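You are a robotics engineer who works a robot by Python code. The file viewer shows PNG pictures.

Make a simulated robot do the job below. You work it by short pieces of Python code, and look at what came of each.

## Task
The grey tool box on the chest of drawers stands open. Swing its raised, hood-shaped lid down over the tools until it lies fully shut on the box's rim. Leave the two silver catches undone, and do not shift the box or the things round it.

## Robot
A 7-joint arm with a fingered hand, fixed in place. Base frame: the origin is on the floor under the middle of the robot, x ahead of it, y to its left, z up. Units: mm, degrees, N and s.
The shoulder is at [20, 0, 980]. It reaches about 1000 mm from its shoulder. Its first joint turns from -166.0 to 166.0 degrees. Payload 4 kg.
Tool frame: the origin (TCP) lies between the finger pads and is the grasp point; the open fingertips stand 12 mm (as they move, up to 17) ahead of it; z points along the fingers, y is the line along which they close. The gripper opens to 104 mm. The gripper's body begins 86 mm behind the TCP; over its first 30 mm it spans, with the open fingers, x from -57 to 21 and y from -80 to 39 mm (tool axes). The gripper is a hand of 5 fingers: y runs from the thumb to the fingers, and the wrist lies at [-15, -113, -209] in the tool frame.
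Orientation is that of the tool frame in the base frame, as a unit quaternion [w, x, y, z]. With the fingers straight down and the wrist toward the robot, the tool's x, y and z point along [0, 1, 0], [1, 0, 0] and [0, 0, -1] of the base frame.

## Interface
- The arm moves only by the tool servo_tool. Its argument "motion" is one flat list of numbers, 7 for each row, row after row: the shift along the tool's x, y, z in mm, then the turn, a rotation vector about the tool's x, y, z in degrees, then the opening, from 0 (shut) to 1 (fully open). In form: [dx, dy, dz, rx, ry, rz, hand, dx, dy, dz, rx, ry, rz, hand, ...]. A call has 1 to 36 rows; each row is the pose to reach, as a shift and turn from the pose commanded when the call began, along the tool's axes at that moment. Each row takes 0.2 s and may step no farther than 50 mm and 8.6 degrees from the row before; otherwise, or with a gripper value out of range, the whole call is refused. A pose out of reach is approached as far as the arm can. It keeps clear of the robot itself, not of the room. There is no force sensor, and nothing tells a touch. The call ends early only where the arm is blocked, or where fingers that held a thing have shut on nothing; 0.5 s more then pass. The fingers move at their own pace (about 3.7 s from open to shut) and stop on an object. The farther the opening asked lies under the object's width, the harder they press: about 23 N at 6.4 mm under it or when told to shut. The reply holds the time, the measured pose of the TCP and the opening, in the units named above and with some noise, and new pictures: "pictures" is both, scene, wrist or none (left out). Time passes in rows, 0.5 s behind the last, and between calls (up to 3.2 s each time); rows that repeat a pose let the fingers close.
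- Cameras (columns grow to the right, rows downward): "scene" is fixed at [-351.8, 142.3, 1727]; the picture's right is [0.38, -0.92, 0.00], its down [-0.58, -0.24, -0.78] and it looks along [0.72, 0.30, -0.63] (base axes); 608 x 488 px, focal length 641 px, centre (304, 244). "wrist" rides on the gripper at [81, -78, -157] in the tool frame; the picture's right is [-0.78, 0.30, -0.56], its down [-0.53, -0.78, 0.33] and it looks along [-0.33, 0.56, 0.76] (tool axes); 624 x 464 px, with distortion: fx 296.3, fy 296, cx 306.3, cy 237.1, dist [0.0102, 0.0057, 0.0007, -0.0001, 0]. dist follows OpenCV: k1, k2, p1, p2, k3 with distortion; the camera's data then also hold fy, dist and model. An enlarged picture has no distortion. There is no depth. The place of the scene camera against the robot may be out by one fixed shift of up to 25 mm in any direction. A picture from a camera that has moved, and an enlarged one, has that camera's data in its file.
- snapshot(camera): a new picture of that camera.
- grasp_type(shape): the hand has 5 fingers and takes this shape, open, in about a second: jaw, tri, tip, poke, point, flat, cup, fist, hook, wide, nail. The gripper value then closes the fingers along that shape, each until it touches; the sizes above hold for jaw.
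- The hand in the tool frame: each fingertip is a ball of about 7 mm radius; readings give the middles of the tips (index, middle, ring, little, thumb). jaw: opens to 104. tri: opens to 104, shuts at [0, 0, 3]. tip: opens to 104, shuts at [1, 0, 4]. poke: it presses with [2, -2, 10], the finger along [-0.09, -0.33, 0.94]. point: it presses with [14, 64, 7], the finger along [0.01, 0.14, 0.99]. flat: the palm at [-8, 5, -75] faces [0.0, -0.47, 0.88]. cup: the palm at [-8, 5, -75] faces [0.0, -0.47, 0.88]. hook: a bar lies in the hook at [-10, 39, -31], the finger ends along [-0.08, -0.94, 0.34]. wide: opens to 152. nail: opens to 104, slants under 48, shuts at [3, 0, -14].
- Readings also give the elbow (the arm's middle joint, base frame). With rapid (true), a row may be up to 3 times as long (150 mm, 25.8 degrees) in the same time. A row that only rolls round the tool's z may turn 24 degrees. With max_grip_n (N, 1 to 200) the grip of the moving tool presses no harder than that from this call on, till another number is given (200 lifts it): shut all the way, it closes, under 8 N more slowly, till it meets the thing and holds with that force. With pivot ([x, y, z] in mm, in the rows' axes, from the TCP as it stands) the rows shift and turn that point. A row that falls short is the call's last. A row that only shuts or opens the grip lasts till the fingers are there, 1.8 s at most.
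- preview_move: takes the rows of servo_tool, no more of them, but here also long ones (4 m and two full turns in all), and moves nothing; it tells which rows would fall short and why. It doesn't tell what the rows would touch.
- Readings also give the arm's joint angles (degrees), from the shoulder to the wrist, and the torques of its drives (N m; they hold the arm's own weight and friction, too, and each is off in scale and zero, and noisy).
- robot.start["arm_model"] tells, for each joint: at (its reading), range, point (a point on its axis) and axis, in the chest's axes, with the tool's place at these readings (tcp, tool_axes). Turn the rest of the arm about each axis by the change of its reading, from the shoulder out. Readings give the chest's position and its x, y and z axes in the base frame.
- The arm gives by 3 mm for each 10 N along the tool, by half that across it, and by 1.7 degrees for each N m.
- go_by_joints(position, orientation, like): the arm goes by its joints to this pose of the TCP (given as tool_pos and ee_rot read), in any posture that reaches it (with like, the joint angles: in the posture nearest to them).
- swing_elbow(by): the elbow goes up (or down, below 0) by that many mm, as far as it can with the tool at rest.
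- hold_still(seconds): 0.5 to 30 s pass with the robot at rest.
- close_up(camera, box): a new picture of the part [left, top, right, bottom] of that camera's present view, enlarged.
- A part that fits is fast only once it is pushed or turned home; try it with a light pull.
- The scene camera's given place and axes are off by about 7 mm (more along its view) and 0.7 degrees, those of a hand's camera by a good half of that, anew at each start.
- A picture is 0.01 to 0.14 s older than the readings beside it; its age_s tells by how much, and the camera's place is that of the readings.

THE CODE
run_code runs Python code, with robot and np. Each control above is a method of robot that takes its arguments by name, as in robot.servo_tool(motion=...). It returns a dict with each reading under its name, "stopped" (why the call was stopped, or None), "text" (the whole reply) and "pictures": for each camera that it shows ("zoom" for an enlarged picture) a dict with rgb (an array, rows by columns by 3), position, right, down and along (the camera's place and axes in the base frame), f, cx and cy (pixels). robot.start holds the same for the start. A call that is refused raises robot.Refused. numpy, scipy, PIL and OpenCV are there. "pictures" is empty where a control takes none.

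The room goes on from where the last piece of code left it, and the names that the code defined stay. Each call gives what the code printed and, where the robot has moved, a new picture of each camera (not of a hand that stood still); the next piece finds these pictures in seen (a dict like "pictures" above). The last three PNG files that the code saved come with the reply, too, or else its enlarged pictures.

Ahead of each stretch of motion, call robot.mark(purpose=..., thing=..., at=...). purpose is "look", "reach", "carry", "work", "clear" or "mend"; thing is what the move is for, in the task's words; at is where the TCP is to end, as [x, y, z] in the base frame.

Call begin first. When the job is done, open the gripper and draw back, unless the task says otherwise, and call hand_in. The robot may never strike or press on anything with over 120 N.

Request:
begin()

```text
The code runs in /workdir/runs/start0.
time: 0.0
tool_pos: [314.5, 26.1, 1206.0]
ee_rot: [0.001, 0.708, 0.706, 0.0]
width: 103.9
shape: jaw
fingertips: [[6.4, 57.9, 2.4], [-11.6, 59.3, 4.3], [-28.1, 59.1, 0.5], [-43.6, 57.1, -19.0], [-0.6, -59.1, 2.6]]
joint angles: [-57.6, -35.6, -23.3, 103.3, -34.0, 78.1, 32.2]
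joint torques: [0.07, 3.94, 2.21, -9.12, -0.46, -0.76, -0.01]
elbow: [-97.0, -189.4, 1288.5]
chest position: [-0.2, 0.4, 980.2]
chest axes: [[1.0, 0.0, 0.0], [0.0, 1.0, 0.0], [0.0, 0.0, 1.0]]
at 0 s; pictures: scene, wrist
```

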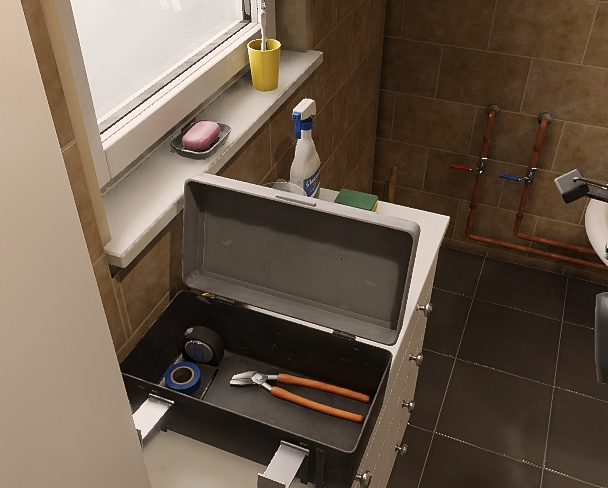

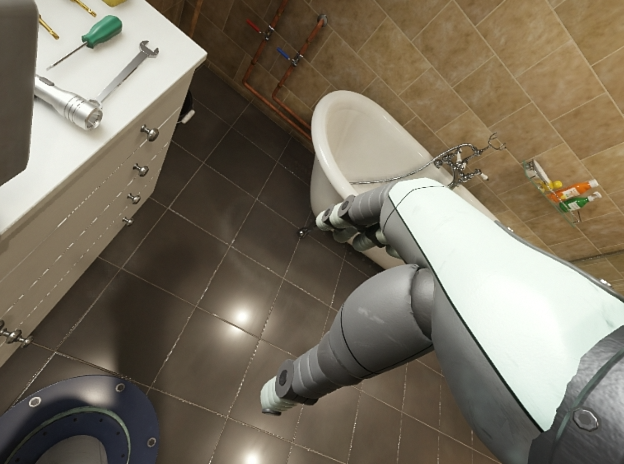

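```python
import json
from PIL import Image
s=robot.start
for k,v in s.items():
    if k!='pictures': print(k, v)
for c,p in s['pictures'].items():
    print(c,{k:v for k,v in p.items() if k!='rgb'})
r=robot.close_up(camera='scene', box=[100,150,460,488])
print({k:v for k,v in r['pictures']['zoom'].items() if k!='rgb'})
r=robot.close_up(camera='wrist', box=[0,0,260,240])
```

```text
stopped None
text time: 0.0
tool_pos: [314.5, 26.1, 1206.0]
ee_rot: [0.001, 0.708, 0.706, 0.0]
width: 103.9
shape: jaw
fingertips: [[6.4, 57.9, 2.4], [-11.6, 59.3, 4.3], [-28.1, 59.1, 0.5], [-43.6, 57.1, -19.0], [-0.6, -59.1, 2.6]]
joint angles: [-57.6, -35.6, -23.3, 103.3, -34.0, 78.1, 32.2]
joint torques: [0.07, 3.94, 2.21, -9.12, -0.46, -0.76, -0.01]
elbow: [-97.0, -189.4, 1288.5]
chest position: [-0.2, 0.4, 980.2]
chest axes: [[1.0, 0.0, 0.0], [0.0, 1.0, 0.0], [0.0, 0.0, 1.0]]
time 0.0
tool_pos [314.5, 26.1, 1206.0]
ee_rot [0.001, 0.708, 0.706, 0.0]
width 103.9
shape jaw
fingertips [[6.4, 57.9, 2.4], [-11.6, 59.3, 4.3], [-28.1, 59.1, 0.5], [-43.6, 57.1, -19.0], [-0.6, -59.1, 2.6]]
joint angles [-57.6, -35.6, -23.3, 103.3, -34.0, 78.1, 32.2]
joint torques [0.07, 3.94, 2.21, -9.12, -0.46, -0.76, -0.01]
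elbow [-97.0, -189.4, 1288.5]
chest position [-0.2, 0.4, 980.2]
chest axes [[1.0, 0.0, 0.0], [0.0, 1.0, 0.0], [0.0, 0.0, 1.0]]
arm_model {'at': [-57.65, -35.6, -23.3, 103.3, -34.01, 78.07, 32.2], 'range': [[-164.0, 164.0], [-84.0, 118.0], [-147.0, 147.0], [2.0, 152.0], [-164.0, 164.0], [-115.0, 115.0], [-172.0, 172.0]], 'point': [[20.0, 0.0, -190.0], [20.0, 0.0, 0.0], [-15.5, -56.1, 92.7], [-98.4, -186.9, 309.0], [-2.8, -123.5, 349.5], [200.2, 11.2, 435.6], [242.3, 11.2, 379.7]], 'axis': [[0.0, 0.0, -1.0], [-0.8448, 0.5351, 0.0], [-0.3115, -0.4917, 0.8131], [-0.6038, 0.7631, 0.2302], [0.7857, 0.5212, 0.3333], [-0.4254, 0.8463, -0.3206], [0.6018, -0.0001, -0.7986]], 'slides': [False, False, False, False, False, False, False], 'tcp': [313.7, 26.2, 226.4], 'tool_axes': [[0.0002, 1.0, 0.0001], [1.0, -0.0002, 0.0], [0.0, 0.0001, -1.0]]}
scene {'position': array([-351.8,  142.3, 1727. ]), 'right': array([ 0.3833, -0.9236,  0.    ]), 'down': array([-0.5813, -0.2413, -0.7771]), 'along': array([ 0.7177,  0.2979, -0.6294]), 'f': 641.4, 'cx': 304.0, 'cy': 244.0, 'age_s': 0.12}
wrist {'position': array([ 237. ,  107.9, 1364. ]), 'right': array([ 0.2957, -0.7766,  0.5563]), 'down': array([-0.7766, -0.5345, -0.3334]), 'along': array([ 0.5563, -0.3334, -0.7612]), 'f': 296.3, 'cx': 306.3, 'cy': 237.1, 'fy': 296.0, 'dist': array([ 0.0102,  0.0057,  0.0007, -0.0001,  0.    ]), 'model': 'radial', 'age_s': 0.106}
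{'position': array([-351.8,  142.3, 1727. ]), 'right': array([ 0.3833, -0.9236,  0.    ]), 'down': array([-0.5813, -0.2413, -0.7771]), 'along': array([ 0.7177,  0.2979, -0.6294]), 'f': 926.1, 'cx': 338.7, 'cy': 135.7, 'age_s': 0.12}
at 0 s; pictures: 002_zoom.png, 003_zoom.png
```

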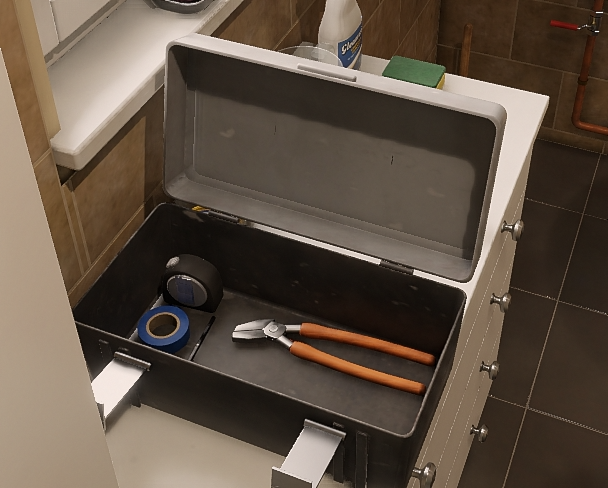

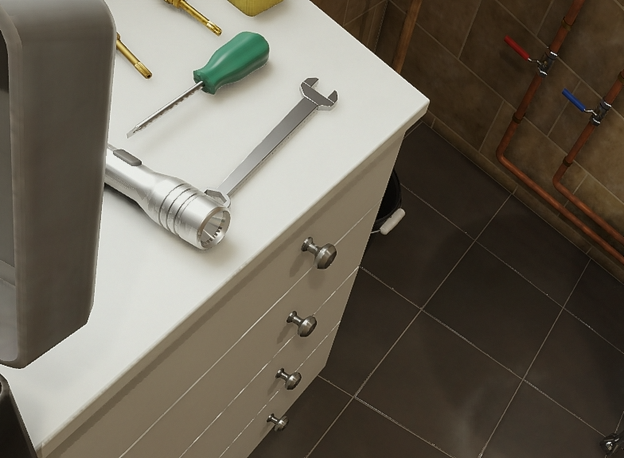

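```python
Z={}
def zoom(name,cam,box):
    r=robot.close_up(camera=cam, box=box); p=r['pictures']['zoom']; Z[name]=p
    print(name,p['rgb'].shape,{k:v for k,v in p.items() if k in('f','cx','cy')})
    return p
zoom('s1','scene',[340,190,470,294])
zoom('s2','scene',[320,285,450,389])
zoom('s3','scene',[260,384,390,488])
```

```text
s1 (488, 608, 3) {'f': 2999.9, 'cx': -168.4, 'cy': 253.4}
s2 (488, 608, 3) {'f': 2999.9, 'cx': -74.8, 'cy': -191.0}
s3 (488, 608, 3) {'f': 2999.9, 'cx': 205.8, 'cy': -653.2}
at 0 s; pictures: 004_zoom.png, 005_zoom.png, 006_zoom.png
```

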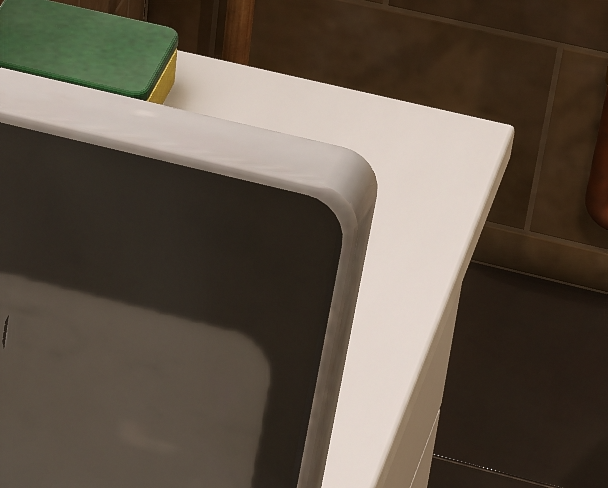

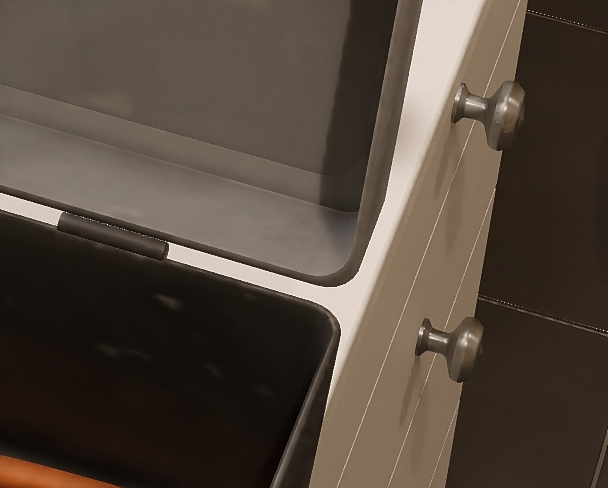

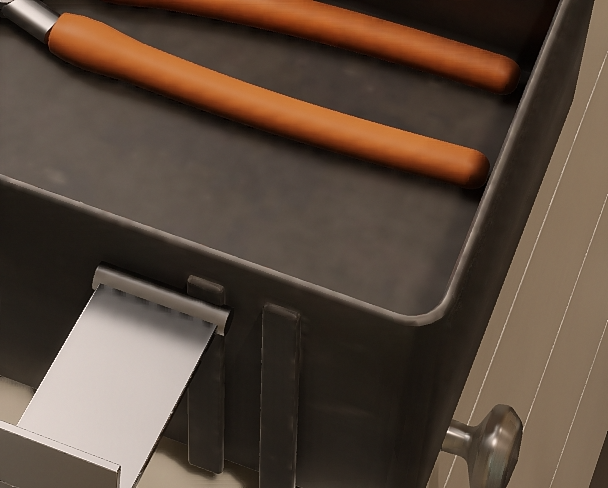

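```python
zoom('s4','scene',[160,150,290,254])
zoom('s5','scene',[105,260,255,380])
zoom('s6','scene',[105,350,255,470])
```

```text
s4 (488, 608, 3) {'f': 2999.9, 'cx': 673.5, 'cy': 440.4}
s5 (488, 608, 3) {'f': 2599.9, 'cx': 806.6, 'cy': -64.1}
s6 (488, 608, 3) {'f': 2599.9, 'cx': 806.6, 'cy': -428.9}
at 0 s; pictures: 007_zoom.png, 008_zoom.png, 009_zoom.png
```

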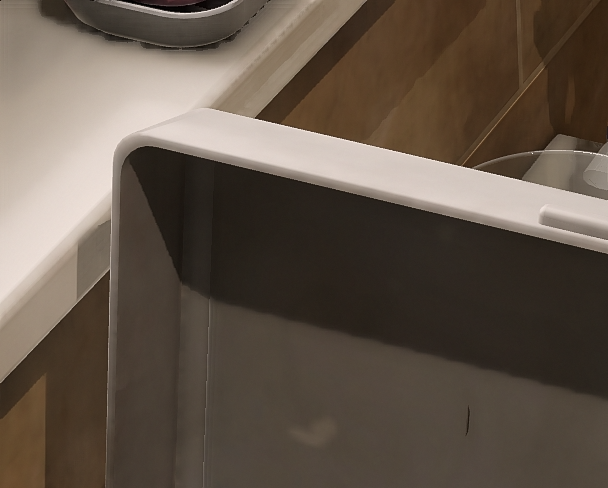

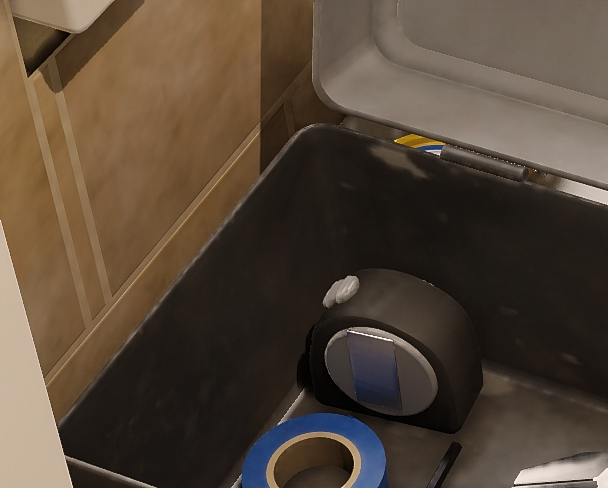

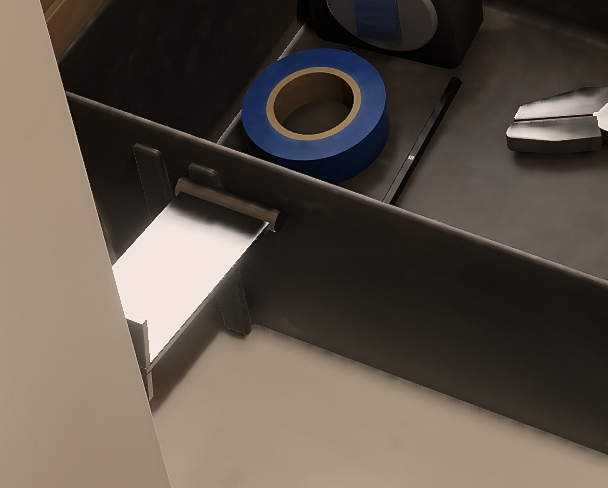

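```python
zoom('w1','wrist',[0,0,130,97])
zoom('w2','wrist',[0,140,130,237])
zoom('w3','wrist',[100,40,240,190])
```

```text
w1 (458, 624, 3) {'f': 1406.5, 'cx': 1436.4, 'cy': 1111.7}
w2 (458, 624, 3) {'f': 1406.5, 'cx': 1443.0, 'cy': 459.1}
w3 (458, 624, 3) {'f': 909.3, 'cx': 727.6, 'cy': 602.5}
at 0 s; pictures: 010_zoom.png, 011_zoom.png, 012_zoom.png
```

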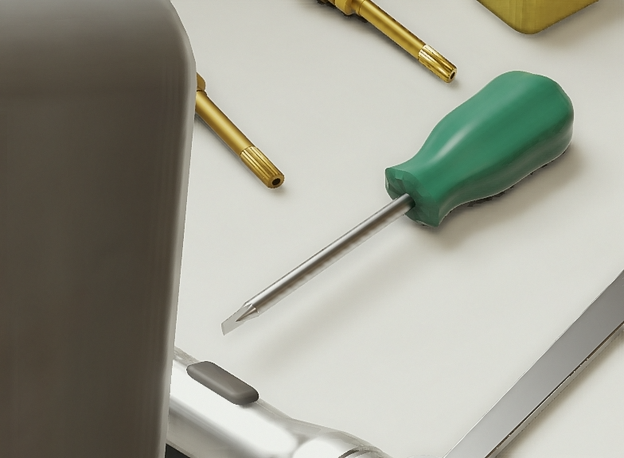

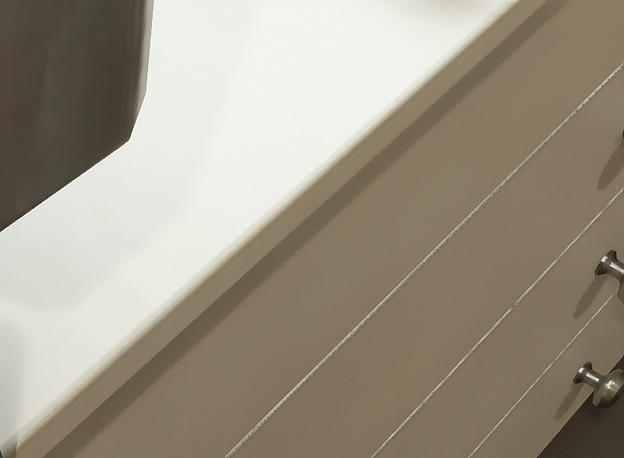

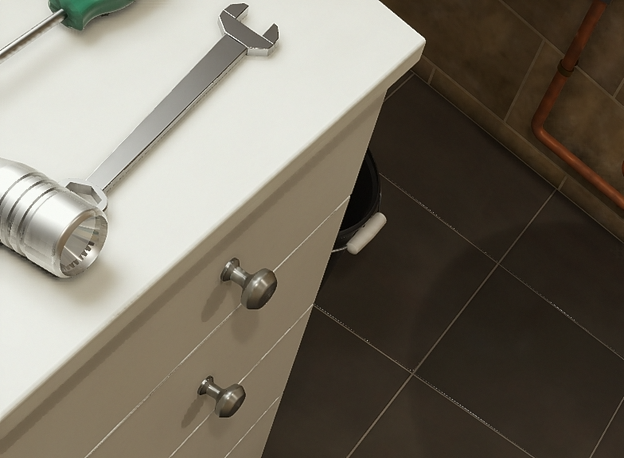

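```python
import cv2
S=s['pictures']['scene']; W=s['pictures']['wrist']
def ray(p,u,v):
    if p.get('dist') is not None:
        K=np.array([[p['f'],0,p['cx']],[0,p.get('fy',p['f']),p['cy']],[0,0,1]])
        x,y=cv2.undistortPoints(np.array([[[u,v]]],float),K,np.array(p['dist'],float))[0,0]
    else:
        x=(u-p['cx'])/p['f']; y=(v-p['cy'])/p['f']
    d=x*np.array(p['right'])+y*np.array(p['down'])+np.array(p['along'])
    return np.array(p['position'],float), d/np.linalg.norm(d)
def tri(*rs):
    A=np.zeros((3,3));b=np.zeros(3)
    for o,d in rs:
        M=np.eye(3)-np.outer(d,d);A+=M;b+=M@o
    X=np.linalg.solve(A,b)
    return X.round(1),[round(float(np.linalg.norm(np.cross(X-o,d))),1) for o,d in rs]
def onz(p,u,v,z):
    o,d=ray(p,u,v); return o+d*(z-o[2])/d[2]
def proj(p,X):
    X=np.atleast_2d(X)-np.array(p['position'])
    x=X@np.array(p['right']);y=X@np.array(p['down']);z=X@np.array(p['along'])
    x=x/z;y=y/z
    if p.get('dist') is not None:
        k1,k2,p1,p2,k3=p['dist'];r2=x*x+y*y;g=1+k1*r2+k2*r2*r2+k3*r2**3
        x,y=x*g+2*p1*x*y+p2*(r2+2*x*x),y*g+p1*(r2+2*y*y)+2*p2*x*y
    return np.stack([x*p['f']+p['cx'],y*p.get('fy',p['f'])+p['cy']],1)
print('corner',tri(ray(Z['s1'],513,126),ray(Z['w3'],425,39)))
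print('knob1',tri(ray(Z['s2'],507,115),ray(Z['w3'],259,289)))
print('knob1 base',tri(ray(Z['s2'],459,103),ray(Z['w3'],229,269)))
print('knob2',tri(ray(Z['s2'],466,350),ray(Z['w3'],230,400)))
print('red valve',tri(ray(S,482,166),ray(W,268,32)))
print('blue valve',tri(ray(S,531,177),ray(W,296,59)))
zoom('w4','wrist',[0,0,320,238])
zoom('w5','wrist',[0,160,100,260])
zoom('w6','wrist',[0,270,130,367])
```

```text
corner (array([929.9, 295.9, 811.7]), [5.5, 5.5])
knob1 (array([709.4, 281.8, 703.9]), [4.0, 4.0])
knob1 base (array([707.6, 305.2, 705.3]), [4.3, 4.3])
knob2 (array([715.7, 282.8, 524.7]), [3.5, 3.5])
red valve (array([1669.8,  297.1,  531.5]), [12.2, 12.2])
blue valve (array([1161.1,  128.4,  826.8]), [9.8, 9.8])
w4 (458, 624, 3) {'f': 574.2, 'cx': 590.5, 'cy': 456.6}
w5 (458, 624, 3) {'f': 1365.9, 'cx': 1478.1, 'cy': 353.8}
w6 (458, 624, 3) {'f': 1404.2, 'cx': 1439.7, 'cy': -152.7}
at 0 s; pictures: 013_zoom.png, 014_zoom.png, 015_zoom.png
```

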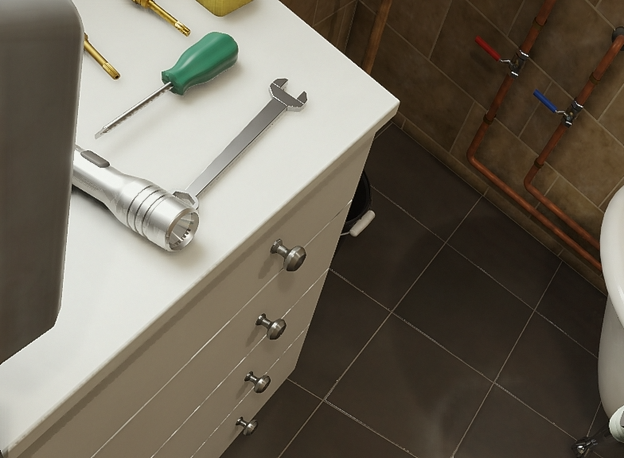

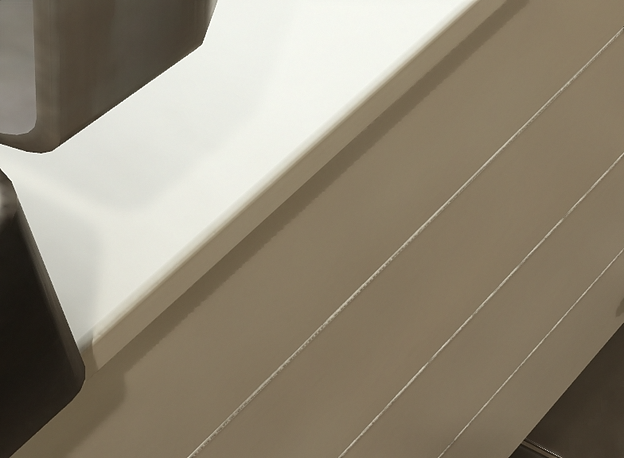

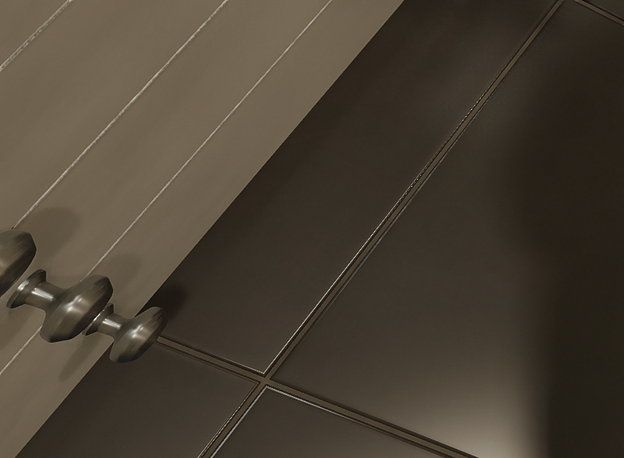

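```python
print('lid low corner',tri(ray(Z['s2'],349,281),ray(Z['w5'],45,150)))
print('box corner',tri(ray(Z['s2'],335,315),ray(Z['w5'],10,178)))
print('lid top back corner',tri(ray(Z['s1'],368,160),ray(Z['w1'],185,25)))
print('wrist cam in scene',proj(S,W['position']))
for z in (880,900,920,940,960):
    print(z)
    for n,(p,u,v) in dict(rr=(Z['s2'],343,311),fr=(Z['s3'],437,332),rl=(Z['s5'],305,118),fl=(Z['s5'],40,447),h1=(Z['s2'],165,250),h1b=(Z['s2'],60,221),h2=(Z['s5'],442,152),h2b=(Z['s5'],526,174)).items():
        print('  ',n,onz(p,u,v,z).round(0))
zoom('s7','scene',[478,140,608,244])
zoom('s8','scene',[408,220,608,488])
zoom('s9','scene',[230,80,400,230])
```

```text
lid low corner (array([348.3, 279.1, 957.5]), [4.8, 4.8])
box corner (array([341.2, 282. , 947.8]), [6.0, 6.0])
lid top back corner (array([ 437.3,  280.8, 1136.4]), [2.8, 2.8])
wrist cam in scene [[561.69745304 192.07050433]]
880
   rr [400. 286. 880.]
   fr [181. 284. 880.]
   rl [395. 711. 880.]
   fl [179. 708. 880.]
   h1 [403. 357. 880.]
   h1b [402. 399. 880.]
   h2 [400. 639. 880.]
   h2b [402. 596. 880.]
900
   rr [382. 283. 900.]
   fr [168. 280. 900.]
   rl [377. 698. 900.]
   fl [167. 695. 900.]
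   h1 [385. 352. 900.]
   h1b [384. 393. 900.]
   h2 [382. 628. 900.]
   h2b [384. 586. 900.]
920
   rr [364. 279. 920.]
   fr [156. 277. 920.]
   rl [360. 684. 920.]
   fl [154. 682. 920.]
   h1 [368. 347. 920.]
   h1b [366. 387. 920.]
   h2 [364. 616. 920.]
   h2b [366. 575. 920.]
940
   rr [346. 276. 940.]
   fr [143. 274. 940.]
   rl [342. 671. 940.]
   fl [142. 668. 940.]
   h1 [350. 342. 940.]
   h1b [349. 381. 940.]
   h2 [346. 604. 940.]
   h2b [348. 564. 940.]
960
   rr [329. 272. 960.]
   fr [131. 270. 960.]
   rl [325. 657. 960.]
   fl [129. 655. 960.]
   h1 [332. 337. 960.]
   h1b [331. 375. 960.]
   h2 [329. 593. 960.]
   h2b [330. 553. 960.]
s7 (488, 608, 3) {'f': 2999.9, 'cx': -813.8, 'cy': 487.2}
s8 (488, 608, 3) {'f': 1168.0, 'cx': 54.4, 'cy': 43.7}
s9 (488, 608, 3) {'f': 2086.7, 'cx': 268.2, 'cy': 533.5}
at 0 s; pictures: 016_zoom.png, 017_zoom.png, 018_zoom.png
```

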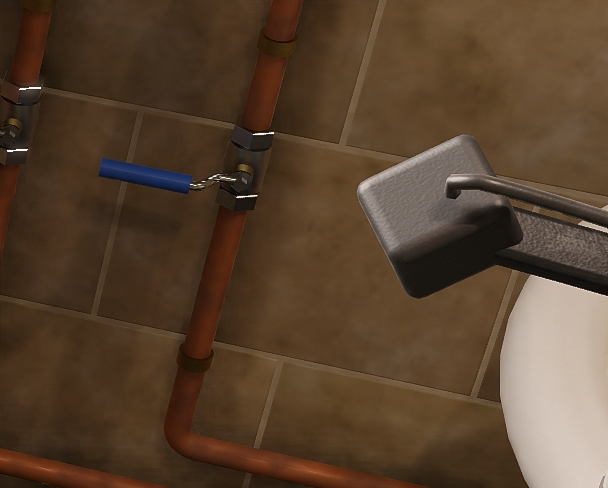

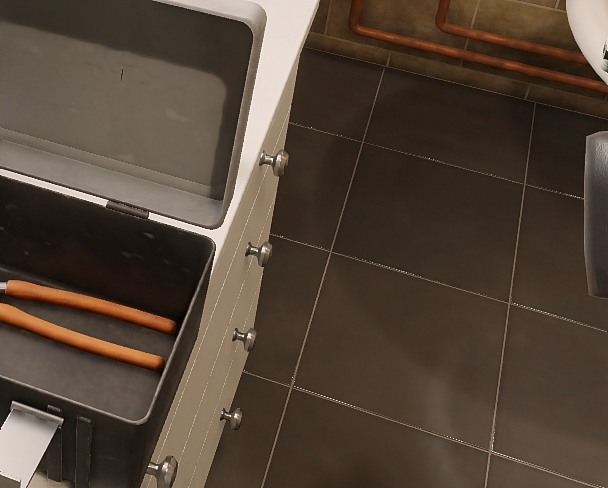

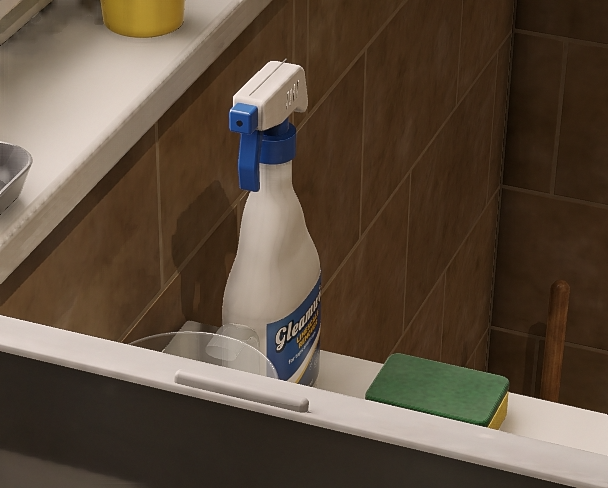

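```python
for uv in [(366,141),(330,252),(292,386),(525,184),(510,303),(491,452),(385,68),(535,103)]:
    X=onz(Z['s8'],*uv,0); print(uv,X.round(0),proj(W,X).round(1))
print(onz(Z['w3'],413,373,0),onz(Z['w3'],499,262,0),onz(Z['w3'],560,188,0),onz(Z['w6'],265,380,0))
zoom('w7','wrist',[90,110,330,290])
zoom('w8','wrist',[220,0,350,140])
zoom('s10','scene',[430,95,608,265])
```

```text
(366, 141) [1568.  220.    0.] [[229.1 128.3]]
(330, 252) [1232.  225.    0.] [[200.1 164.4]]
(292, 386) [908. 221.   0.] [[166.  209.7]]
(525, 184) [1565. -104.   -0.] [[274.  162.9]]
(510, 303) [1238. -107.    0.] [[253.7 200.3]]
(491, 452) [ 909. -110.    0.] [[228.2 247. ]]
(385, 68) [1826.  226.    0.] [[246.2 104.4]]
(535, 103) [1832. -101.    0.] [[287.8 137.3]]
[1256.64318569  218.00855034    0.        ] [1594.95545743  216.83227069    0.        ] [1877.05421112  210.21630075    0.        ] [251.43199735 222.32275843   0.        ]
w7 (458, 624, 3) {'f': 754.9, 'cx': 555.2, 'cy': 323.6}
w8 (458, 624, 3) {'f': 979.9, 'cx': 382.1, 'cy': 779.3}
s10 (488, 608, 3) {'f': 1841.2, 'cx': -264.7, 'cy': 427.7}
at 0 s; pictures: 019_zoom.png, 020_zoom.png, 021_zoom.png
```

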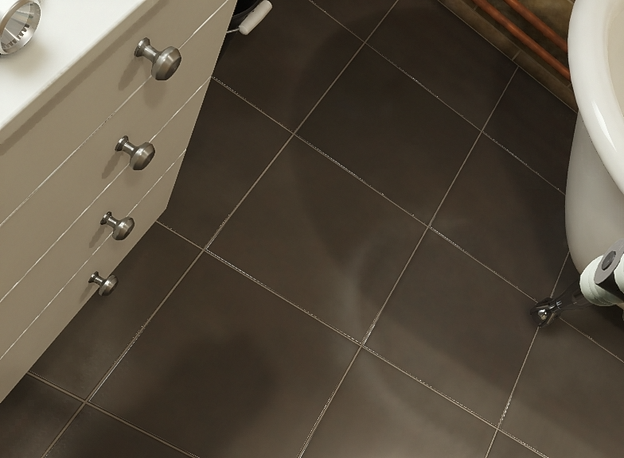

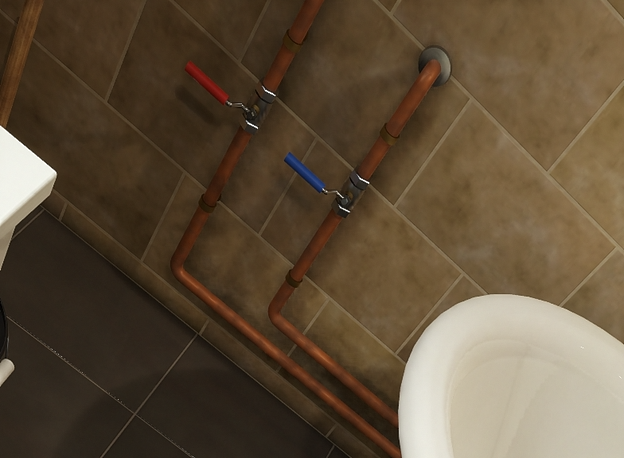

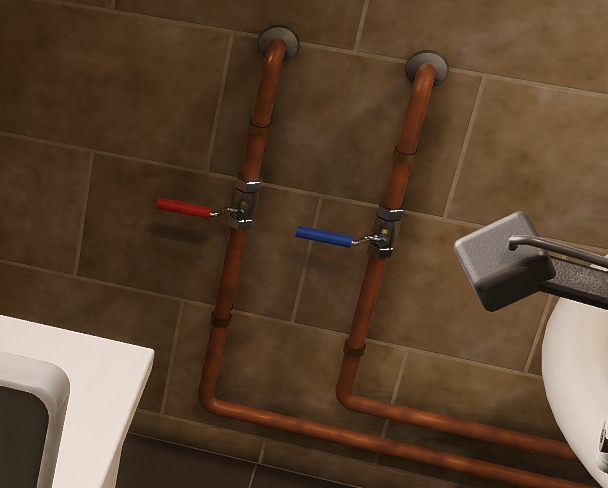

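```python
from scipy.optimize import least_squares
from scipy.spatial.transform import Rotation as Rot
def adj(p,c):
    q=dict(p); R=Rot.from_rotvec(np.radians(c[3:6])).as_matrix()
    q['position']=np.array(p['position'])+c[:3]
    for k in('right','down','along'): q[k]=R@np.array(p[k])
    return q
# floor grid obs: (i,j,cam,pic,u,v)
fl=[(4,0,'s','s8',366,141),(3,0,'s','s8',330,252),(2,0,'s','s8',292,386),(4,-1,'s','s8',525,184),(3,-1,'s','s8',510,303),(2,-1,'s','s8',491,452),
(3,0,'w','w3',413,373),(4,0,'w','w3',499,262),(0,0,'w','w6',265,380),(2,0,'w','w7',205,249),(1,0,'w','w7',86,402),(2,-1,'w','w7',362,345),(3,-1,'w','w7',429,226),(4,-1,'w','w7',482,131),(2,-2,'w','w7',498,429)]
pairs=[(('s1',513,126),('w3',425,39)),(('s2',507,115),('w3',259,289)),(('s2',459,103),('w3',229,269)),(('s2',466,350),('w3',230,400)),
(('s8',248,340),('w7',123,228)),(('s8',235,419),('w7',107,286)),
(('s10',157,204),('w8',187,66)),(('s10',296,232),('w8',286,156)),(('s10',427,69),('w8',435,66)),(('s10',354,348),('w8',294,277)),(('s10',221,318),('w8',207,203))]
X0=[tri(ray(Z[a[0]],*a[1:]),ray(Z[b[0]],*b[1:]))[0] for a,b in pairs]
def res(x):
    cs,cw=x[:6],x[6:12]; gx,gy,gp,ga=x[12:16]; P=x[16:].reshape(-1,3)
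    r=list(cs[:3]/12)+list(cs[3:]/0.45)+list(cw[:3]/2.5)+list(cw[3:]/0.25)
    for i,j,c,n,u,v in fl:
        X=np.array([gx+gp*(i*np.cos(ga)-j*np.sin(ga)),gy+gp*(i*np.sin(ga)+j*np.cos(ga)),0])
        r+=list((proj(adj(Z[n],cs if c=='s' else cw),X)[0]-[u,v])/1.2)
    for (a,b),X in zip(pairs,P):
        r+=list((proj(adj(Z[a[0]],cs),X)[0]-a[1:])/2)+list((proj(adj(Z[b[0]],cw),X)[0]-b[1:])/1.5)
    return np.array(r)
x0=np.r_[np.zeros(12),250,222,330,0,np.ravel(X0)]
sol=least_squares(res,x0)
np.set_printoptions(suppress=True,precision=2,linewidth=150)
print(sol.cost,sol.x[:16]);print(sol.x[16:].reshape(-1,3));print(sol.fun)
cov=np.linalg.inv(sol.jac.T@sol.jac);print(np.sqrt(np.diag(cov))[:16])
cs,cw=sol.x[:6],sol.x[6:12]
A=lambda n: adj(Z[n],cs if n[0]=='s' else cw)
print('lid low corner',tri(ray(A('s2'),349,281),ray(A('w5'),45,150)))
print('box corner',tri(ray(A('s2'),335,315),ray(A('w5'),10,178)))
print('lid top back corner',tri(ray(A('s1'),368,160),ray(A('w1'),185,25)))
print('wrist cam in s7',proj(A('s7'),W['position']))
```

```text
7.867255615529853 [-11.77  11.71   8.86  -0.1   -0.37  -0.34   0.51  -0.51  -0.73   0.13   0.1    0.15 249.2  224.75 334.98  -0.  ]
[[ 912.94  295.17  830.21]
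 [ 693.06  280.88  727.73]
 [ 693.11  304.26  726.99]
 [ 697.92  281.66  554.46]
 [ 703.04  283.7   363.51]
 [ 697.83  282.05  177.22]
 [1794.21  422.34  438.03]
 [1793.22  240.08  439.76]
 [1870.34  133.57  658.63]
 [1904.84  132.97  207.69]
 [1839.15  314.34  251.37]]
[-0.98  0.98  0.74 -0.22 -0.82 -0.76  0.2  -0.2  -0.29  0.53  0.4   0.62 -1.78  0.13  1.32 -1.02 -0.32  0.41  0.87 -0.04  0.29  0.24 -0.23  0.4
  0.37 -0.36 -0.03  0.34  0.22  0.1  -0.65 -0.12 -0.08 -0.61 -0.08  0.41 -0.32  0.2  -0.01 -0.13 -0.12 -0.16  0.08  0.52  0.18 -0.52 -0.11 -0.14
  0.05  0.19 -0.13 -0.18  0.05  0.23 -0.32 -0.29  0.24  0.48  0.3   0.23 -0.13 -0.2   0.29  0.19 -0.14 -0.19  0.02 -0.07 -0.05  0.04  0.07 -0.2
 -0.14  0.12  0.2  -0.06 -0.2  -0.03 -0.1  -0.29 -0.03  0.26  0.01  0.21  0.07 -0.16]
[5.3  5.39 5.02 0.2  0.16 0.23 2.46 2.46 2.42 0.19 0.16 0.22 4.59 5.24 1.04 0.  ]
lid low corner (array([349. , 283.2, 959.7]), [0.4, 0.4])
box corner (array([341.9, 286.1, 949.8]), [1.7, 1.7])
lid top back corner (array([ 444.2,  287.5, 1134.1]), [2.1, 2.1])
wrist cam in s7 [[416.67 277.19]]
at 0 s; pictures: none, as the robot has not moved
```

```python
for z in (950,):
    for n,(p,u,v) in dict(rr=('s2',343,311),fr=('s3',437,332),rl=('s5',305,118),fl=('s5',40,447),h1=('s2',165,250),h1b=('s2',60,221),h2=('s5',442,152),h2b=('s5',526,174)).items():
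        print('  ',n,onz(A(p),u,v,z).round(0))
def ony(p,u,v,y):
    o,d=ray(p,u,v); return o+d*(y-o[1])/d[1]
print('lid top right rim corner', ony(A('s1'),360,203,282))
print('lid top left rim corner', ony(A('s4'),117,132,677))
print('chest corner',onz(A('s1'),513,126,830))
print('bottle base', onz(A('s9'),285,385,830),'sponge',onz(A('s9'),440,390,860))
Sx=adj(S,cs); Wx=adj(W,cw)
def lidpts(th,hx=342,hz=951,L=203,H=55,y0=283,y1=677):
    t=np.radians(th); a=np.array([-np.cos(t),0,np.sin(t)]); n=np.array([np.sin(t),0,np.cos(t)])
    P={}
    for i,l in enumerate((3,L)):
        for j,y in enumerate((y0,y1)):
            for k,h in enumerate((0,H)):
                P[i,j,k]=np.array([hx,y,hz])+a*l+n*h
    return [(P[a_],P[b_]) for a_ in P for b_ in P if a_<b_ and sum(abs(np.array(a_)-b_))==1]
def draw(p,segs,fn,sc=2):
    im=cv2.resize(p['rgb'],None,fx=sc,fy=sc,interpolation=cv2.INTER_CUBIC).copy()
    for a,b in segs:
        q=(proj(p,np.linspace(a,b,12))+0.5)*sc
        cv2.polylines(im,[q.astype(np.int32)],False,(0,255,0),1)
    Image.fromarray(im).save(fn)
draw(Sx,lidpts(105)+lidpts(0,H=-120),'o1.png')
draw(Wx,lidpts(105)+lidpts(0,H=-120),'o2.png')
```

```text
rr [343. 283. 950.]
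   fr [138. 281. 950.]
   rl [341. 679. 950.]
   fl [139. 676. 950.]
   h1 [347. 349. 950.]
   h1b [346. 388. 950.]
   h2 [345. 612. 950.]
   h2b [346. 572. 950.]
lid top right rim corner [ 403.48  282.   1149.36]
lid top left rim corner [ 399.    677.   1151.91]
chest corner [913.97 295.52 830.  ]
bottle base [856.95 634.3  830.  ] sponge [854.19 510.81 860.  ]
at 0 s; pictures: o1.png, o2.png
```

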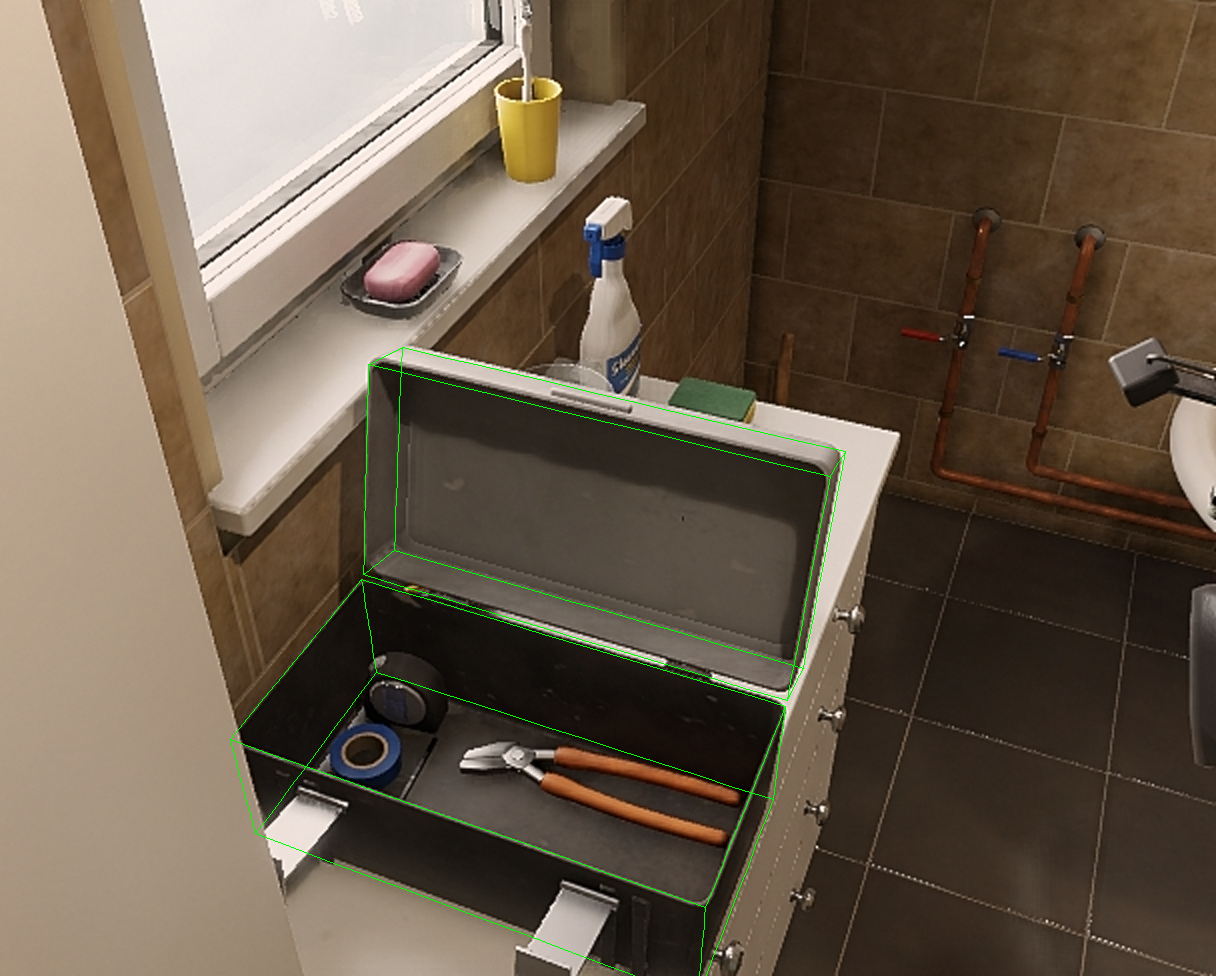

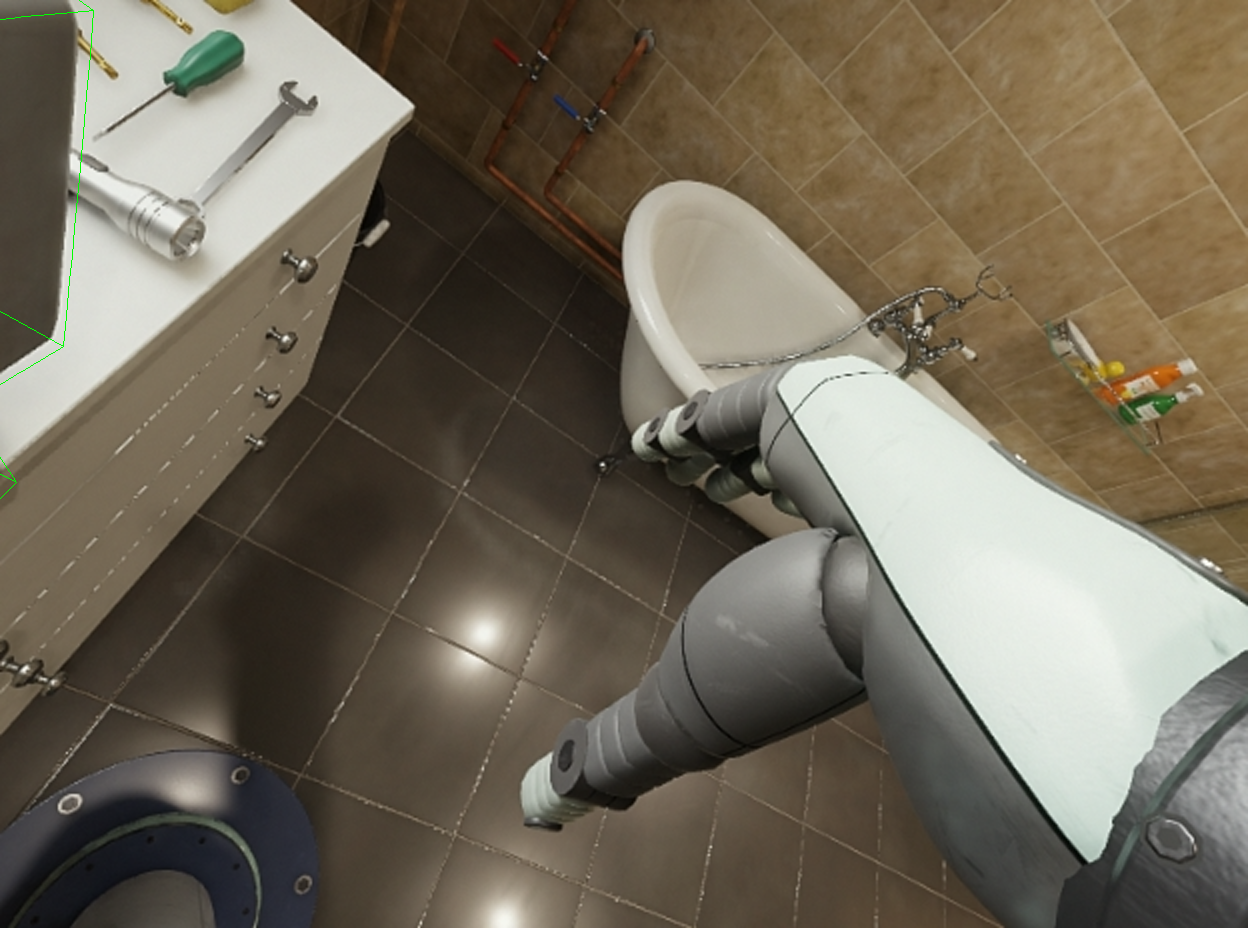

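```python
R0=np.array([[0,1,0],[1,0,0],[0,0,-1.]]).T
def Rhand(al,psi):
    # al: pitch of fingers toward +x ; psi: lean of fingers toward +y (about the pinch axis)
    return Rot.from_euler('y',-al,degrees=True).as_matrix()@Rot.from_euler('x',psi,degrees=True).as_matrix()@R0
cmdP=np.array([314.0,26.2,1206.2]); cmdR=R0.copy()
def rows(poses):
    out=[]
    for P,R,g in poses:
        out+=list(cmdR.T@(np.array(P)-cmdP))+list(Rot.from_matrix(cmdR.T@R).as_rotvec(degrees=True))+[g]
    return [float(v) for v in out]
HX,HZ,L,H=346,951,208,50
def lid(th,l,h,y=425):
    t=np.radians(th); return np.array([HX-l*np.cos(t)+h*np.sin(t),y,HZ+l*np.sin(t)+h*np.cos(t)])
print(Rhand(45,20))
test=[([425,425,1200],Rhand(-5,20),1)]
for th,al in [(106,-5),(90,3),(70,13),(50,24),(30,35),(8,45)]:
    P=lid(th,185,25);R=Rhand(al,20);test.append((P,R,0.7))
    print(th,P,'wrist',P+R@[-15,-113,-209],'cam',P+R@[81,-78,-157])
r=robot.preview_move(motion=rows(test));print(r['text'])
print('catch',onz(A('s3'),97,275,932),onz(A('s3'),229,320,932),onz(A('s3'),120,468,945))
def onlid(p,u,v,th,h):
    o,d=ray(p,u,v); t=np.radians(th); n=np.array([np.sin(t),0,np.cos(t)]); a=np.array([-np.cos(t),0,np.sin(t)]); c=np.array([HX,0,HZ])
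    X=o+d*(h-(o-c)@n)/(d@n); return (X-c)@a,X[1]
print(onlid(A('s1'),5,332,106,47),onlid(A('s4'),468,421,106,47))
print(onlid(A('s9'),176,378,106,3),onlid(A('s9'),308,407,106,3))
```

```text
[[-0.24  0.71  0.66]
 [ 0.94  0.    0.34]
 [ 0.24  0.71 -0.66]]
106 [ 421.02  425.   1121.94] wrist [ 325.12  339.42 1322.33] cam [ 358.59  447.42 1303.31]
90 [ 371.  425. 1136.] wrist [ 248.14  339.42 1321.09] cam [ 283.94  447.42 1306.91]
70 [ 306.22  425.   1133.39] wrist [ 153.09  339.42 1294.34] cam [ 190.8   447.42 1286.59]
50 [ 246.24  425.   1108.79] wrist [  65.21  339.42 1237.56] cam [ 103.7   447.42 1237.15]
30 [ 198.29  425.   1065.15] wrist [  -3.98  339.42 1157.01] cam [  33.88  447.42 1163.96]
8 [ 166.28  425.   1001.5 ] wrist [ -48.87  339.42 1056.85] cam [ -12.78  447.42 1070.26]
every row is in reach
fingertips at the last pose, as now bent (base frame): [[208.0, 432.0, 1042.0], [213.0, 416.0, 1038.0], [215.0, 399.0, 1037.0], [204.0, 378.0, 1044.0], [126.0, 426.0, 959.0]]
catch [128.82 387.74 932.  ] [129.64 344.11 932.  ] [ 64.8  351.99 945.  ]
(np.float64(108.36711269937179), np.float64(404.0810761523438)) (np.float64(107.88674407608848), np.float64(553.8678850279404))
(np.float64(210.84036702324946), np.float64(514.9600126612579)) (np.float64(212.06044653714744), np.float64(445.3209877503615))
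at 0 s; pictures: scene, wrist
```

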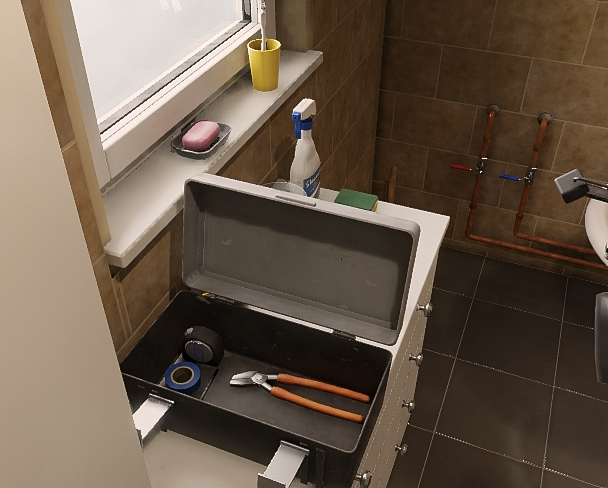

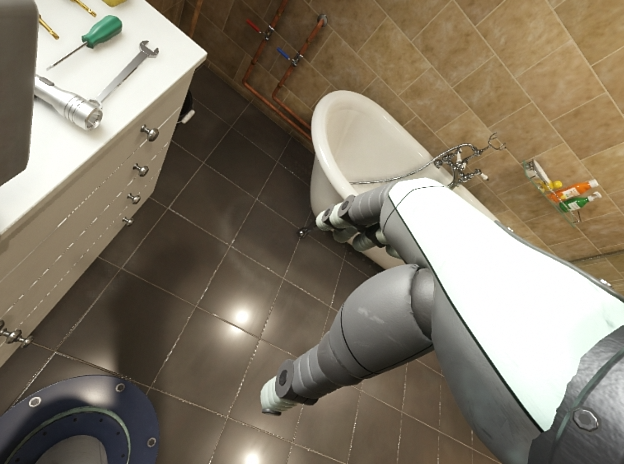

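```python
from scipy.spatial.transform import Slerp
def go(poses,**kw):
    global cmdP,cmdR
    r=robot.servo_tool(motion=rows(poses),**kw)
    cmdP=np.array(poses[-1][0],float);cmdR=poses[-1][1]
    print(r['text']);return r
def ease(n):
    t=np.arange(1,n+1)/n; return t*t*(3-2*t)
PSI=24;Y=410
P1=np.array([426,Y,1192.]);R1=Rhand(-5,PSI)
sl=Slerp([0,1],Rot.from_matrix([cmdR,R1]))
poses=[(cmdP+(P1-cmdP)*np.array([u,u,u**3]),sl(u).as_matrix(),1.0) for u in ease(14)]
robot.mark(purpose='reach',thing='lid of the grey tool box',at=[float(v) for v in P1])
r=go(poses)
zoom('s11','scene',[220,30,480,290])
zoom('w11','wrist',[150,130,450,460])
```

```text
time: 3.2
tool_pos: [427.3, 410.0, 1191.7]
ee_rot: [-0.178, 0.697, 0.684, 0.117]
width: 103.9
shape: jaw
fingertips: [[6.4, 57.9, 2.4], [-11.6, 59.3, 4.3], [-28.1, 59.1, 0.5], [-43.6, 57.1, -19.0], [-0.6, -59.1, 2.6]]
joint angles: [-65.5, 9.8, -24.5, 76.3, -3.7, 56.6, 52.9]
joint torques: [-0.01, -12.85, -1.01, -10.22, -0.12, -0.94, -0.12]
elbow: [47.4, 60.7, 1354.7]
joints allow a turn about the tool's z of: [70.0, -160.0]
chest position: [-0.2, 0.4, 980.2]
chest axes: [[1.0, 0.0, 0.0], [0.0, 1.0, 0.0], [0.0, 0.0, 1.0]]
s11 (488, 608, 3) {'f': 1203.9, 'cx': 217.7, 'cy': 401.7}
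w11 (458, 624, 3) {'f': 413.7, 'cx': 320.6, 'cy': 149.5}
at 3 s; pictures: scene, wrist, 025_zoom.png, 026_zoom.png
```

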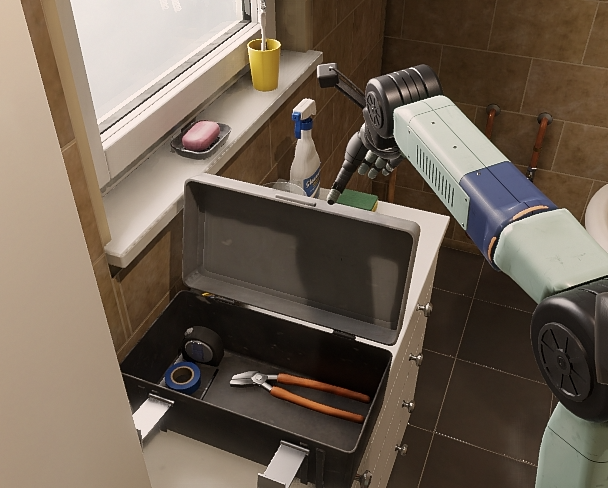

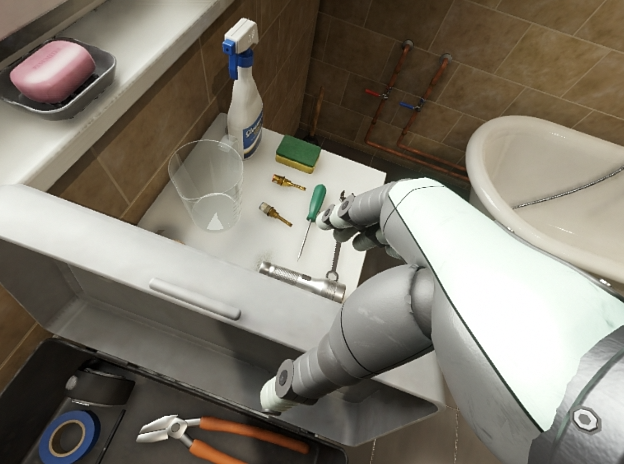

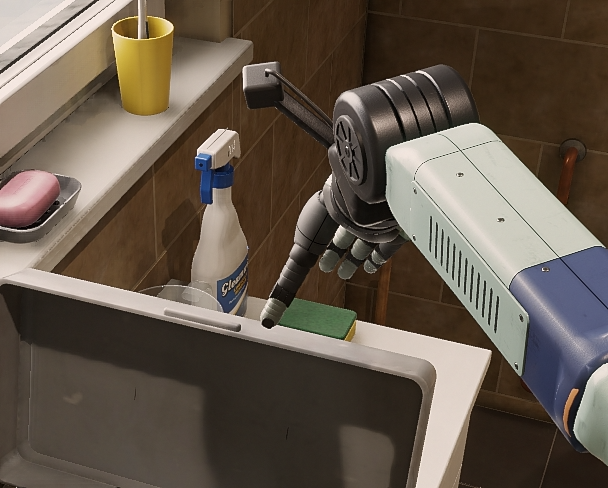

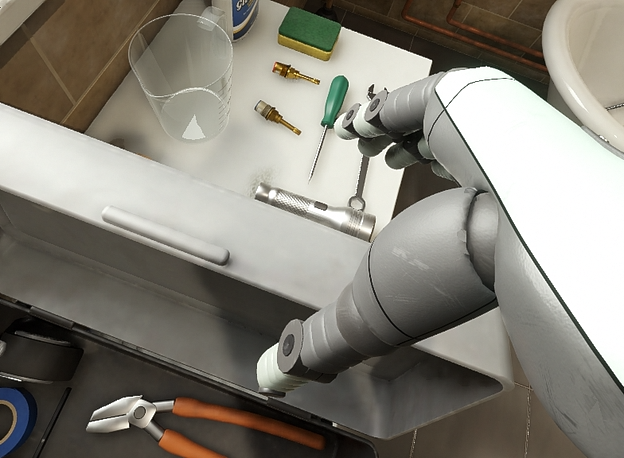

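```python
Z['w_pre']=seen['wrist'];Z['s_pre']=seen['scene']
def meas(r):
    q=r['ee_rot'];R=Rot.from_quat([q[1],q[2],q[3],q[0]]).as_matrix();P=np.array(r['tool_pos']);return P,R,P+np.array(r['fingertips'])@R.T
P,R,T=meas(r);print(T)
print(proj(A('s11'),T),proj(A('w11'),T))
print('tab L',tri(ray(A('s9'),176,374),ray(A('w11'),104,210)),'tab R',tri(ray(A('s9'),308,402),ray(A('w11'),228,260)))
print('chest corner',tri(ray(A('s1'),513,126),ray(A('w3'),425,39),ray(A('w11'),431,61)))
print('plier tip',tri(ray(A('s6'),507,140),ray(A('w11'),86,428)))
print('lid corner',tri(ray(A('s1'),348,207),ray(A('w11'),513,388)))
segs=lidpts(106,HX,HZ,L,H,282,678)+lidpts(0,HX,HZ-1,L,-120,282,678)
draw(A('w_pre'),segs,'o1.png')
zoom('s12','scene',[290,130,420,234])
print('glass',tri(ray(A('s9'),200,332),ray(A('w11'),188,14)))
```

```text
[[ 485.01  416.82 1187.02]
 [ 485.61  401.17 1177.84]
 [ 485.12  384.56 1174.6 ]
 [ 484.14  362.44 1186.2 ]
 [ 368.2   410.51 1194.3 ]]
[[305.04 256.37]
 [321.97 268.87]
 [340.   276.37]
 [365.57 270.82]
 [264.63 323.18]] [[340.07 125.09]
 [363.49 142.61]
 [389.62 156.55]
 [434.85 163.32]
 [270.16 363.57]]
tab L (array([ 406.6,  514.5, 1155.5]), [0.2, 0.2]) tab R (array([ 405. ,  445.1, 1158.6]), [0.5, 0.5])
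chest corner (array([913.5, 296.1, 828.2]), [1.8, 0.8, 2.5])
plier tip (array([260.2, 545.4, 838.2]), [0.5, 0.5])
lid corner (array([ 398.5,  285.9, 1149.3]), [1.4, 1.4])
s12 (488, 608, 3) {'f': 2999.9, 'cx': 65.5, 'cy': 534.0}
glass (array([688.3, 629.9, 981.9]), [1.6, 1.6])
at 3 s; pictures: o1.png
```

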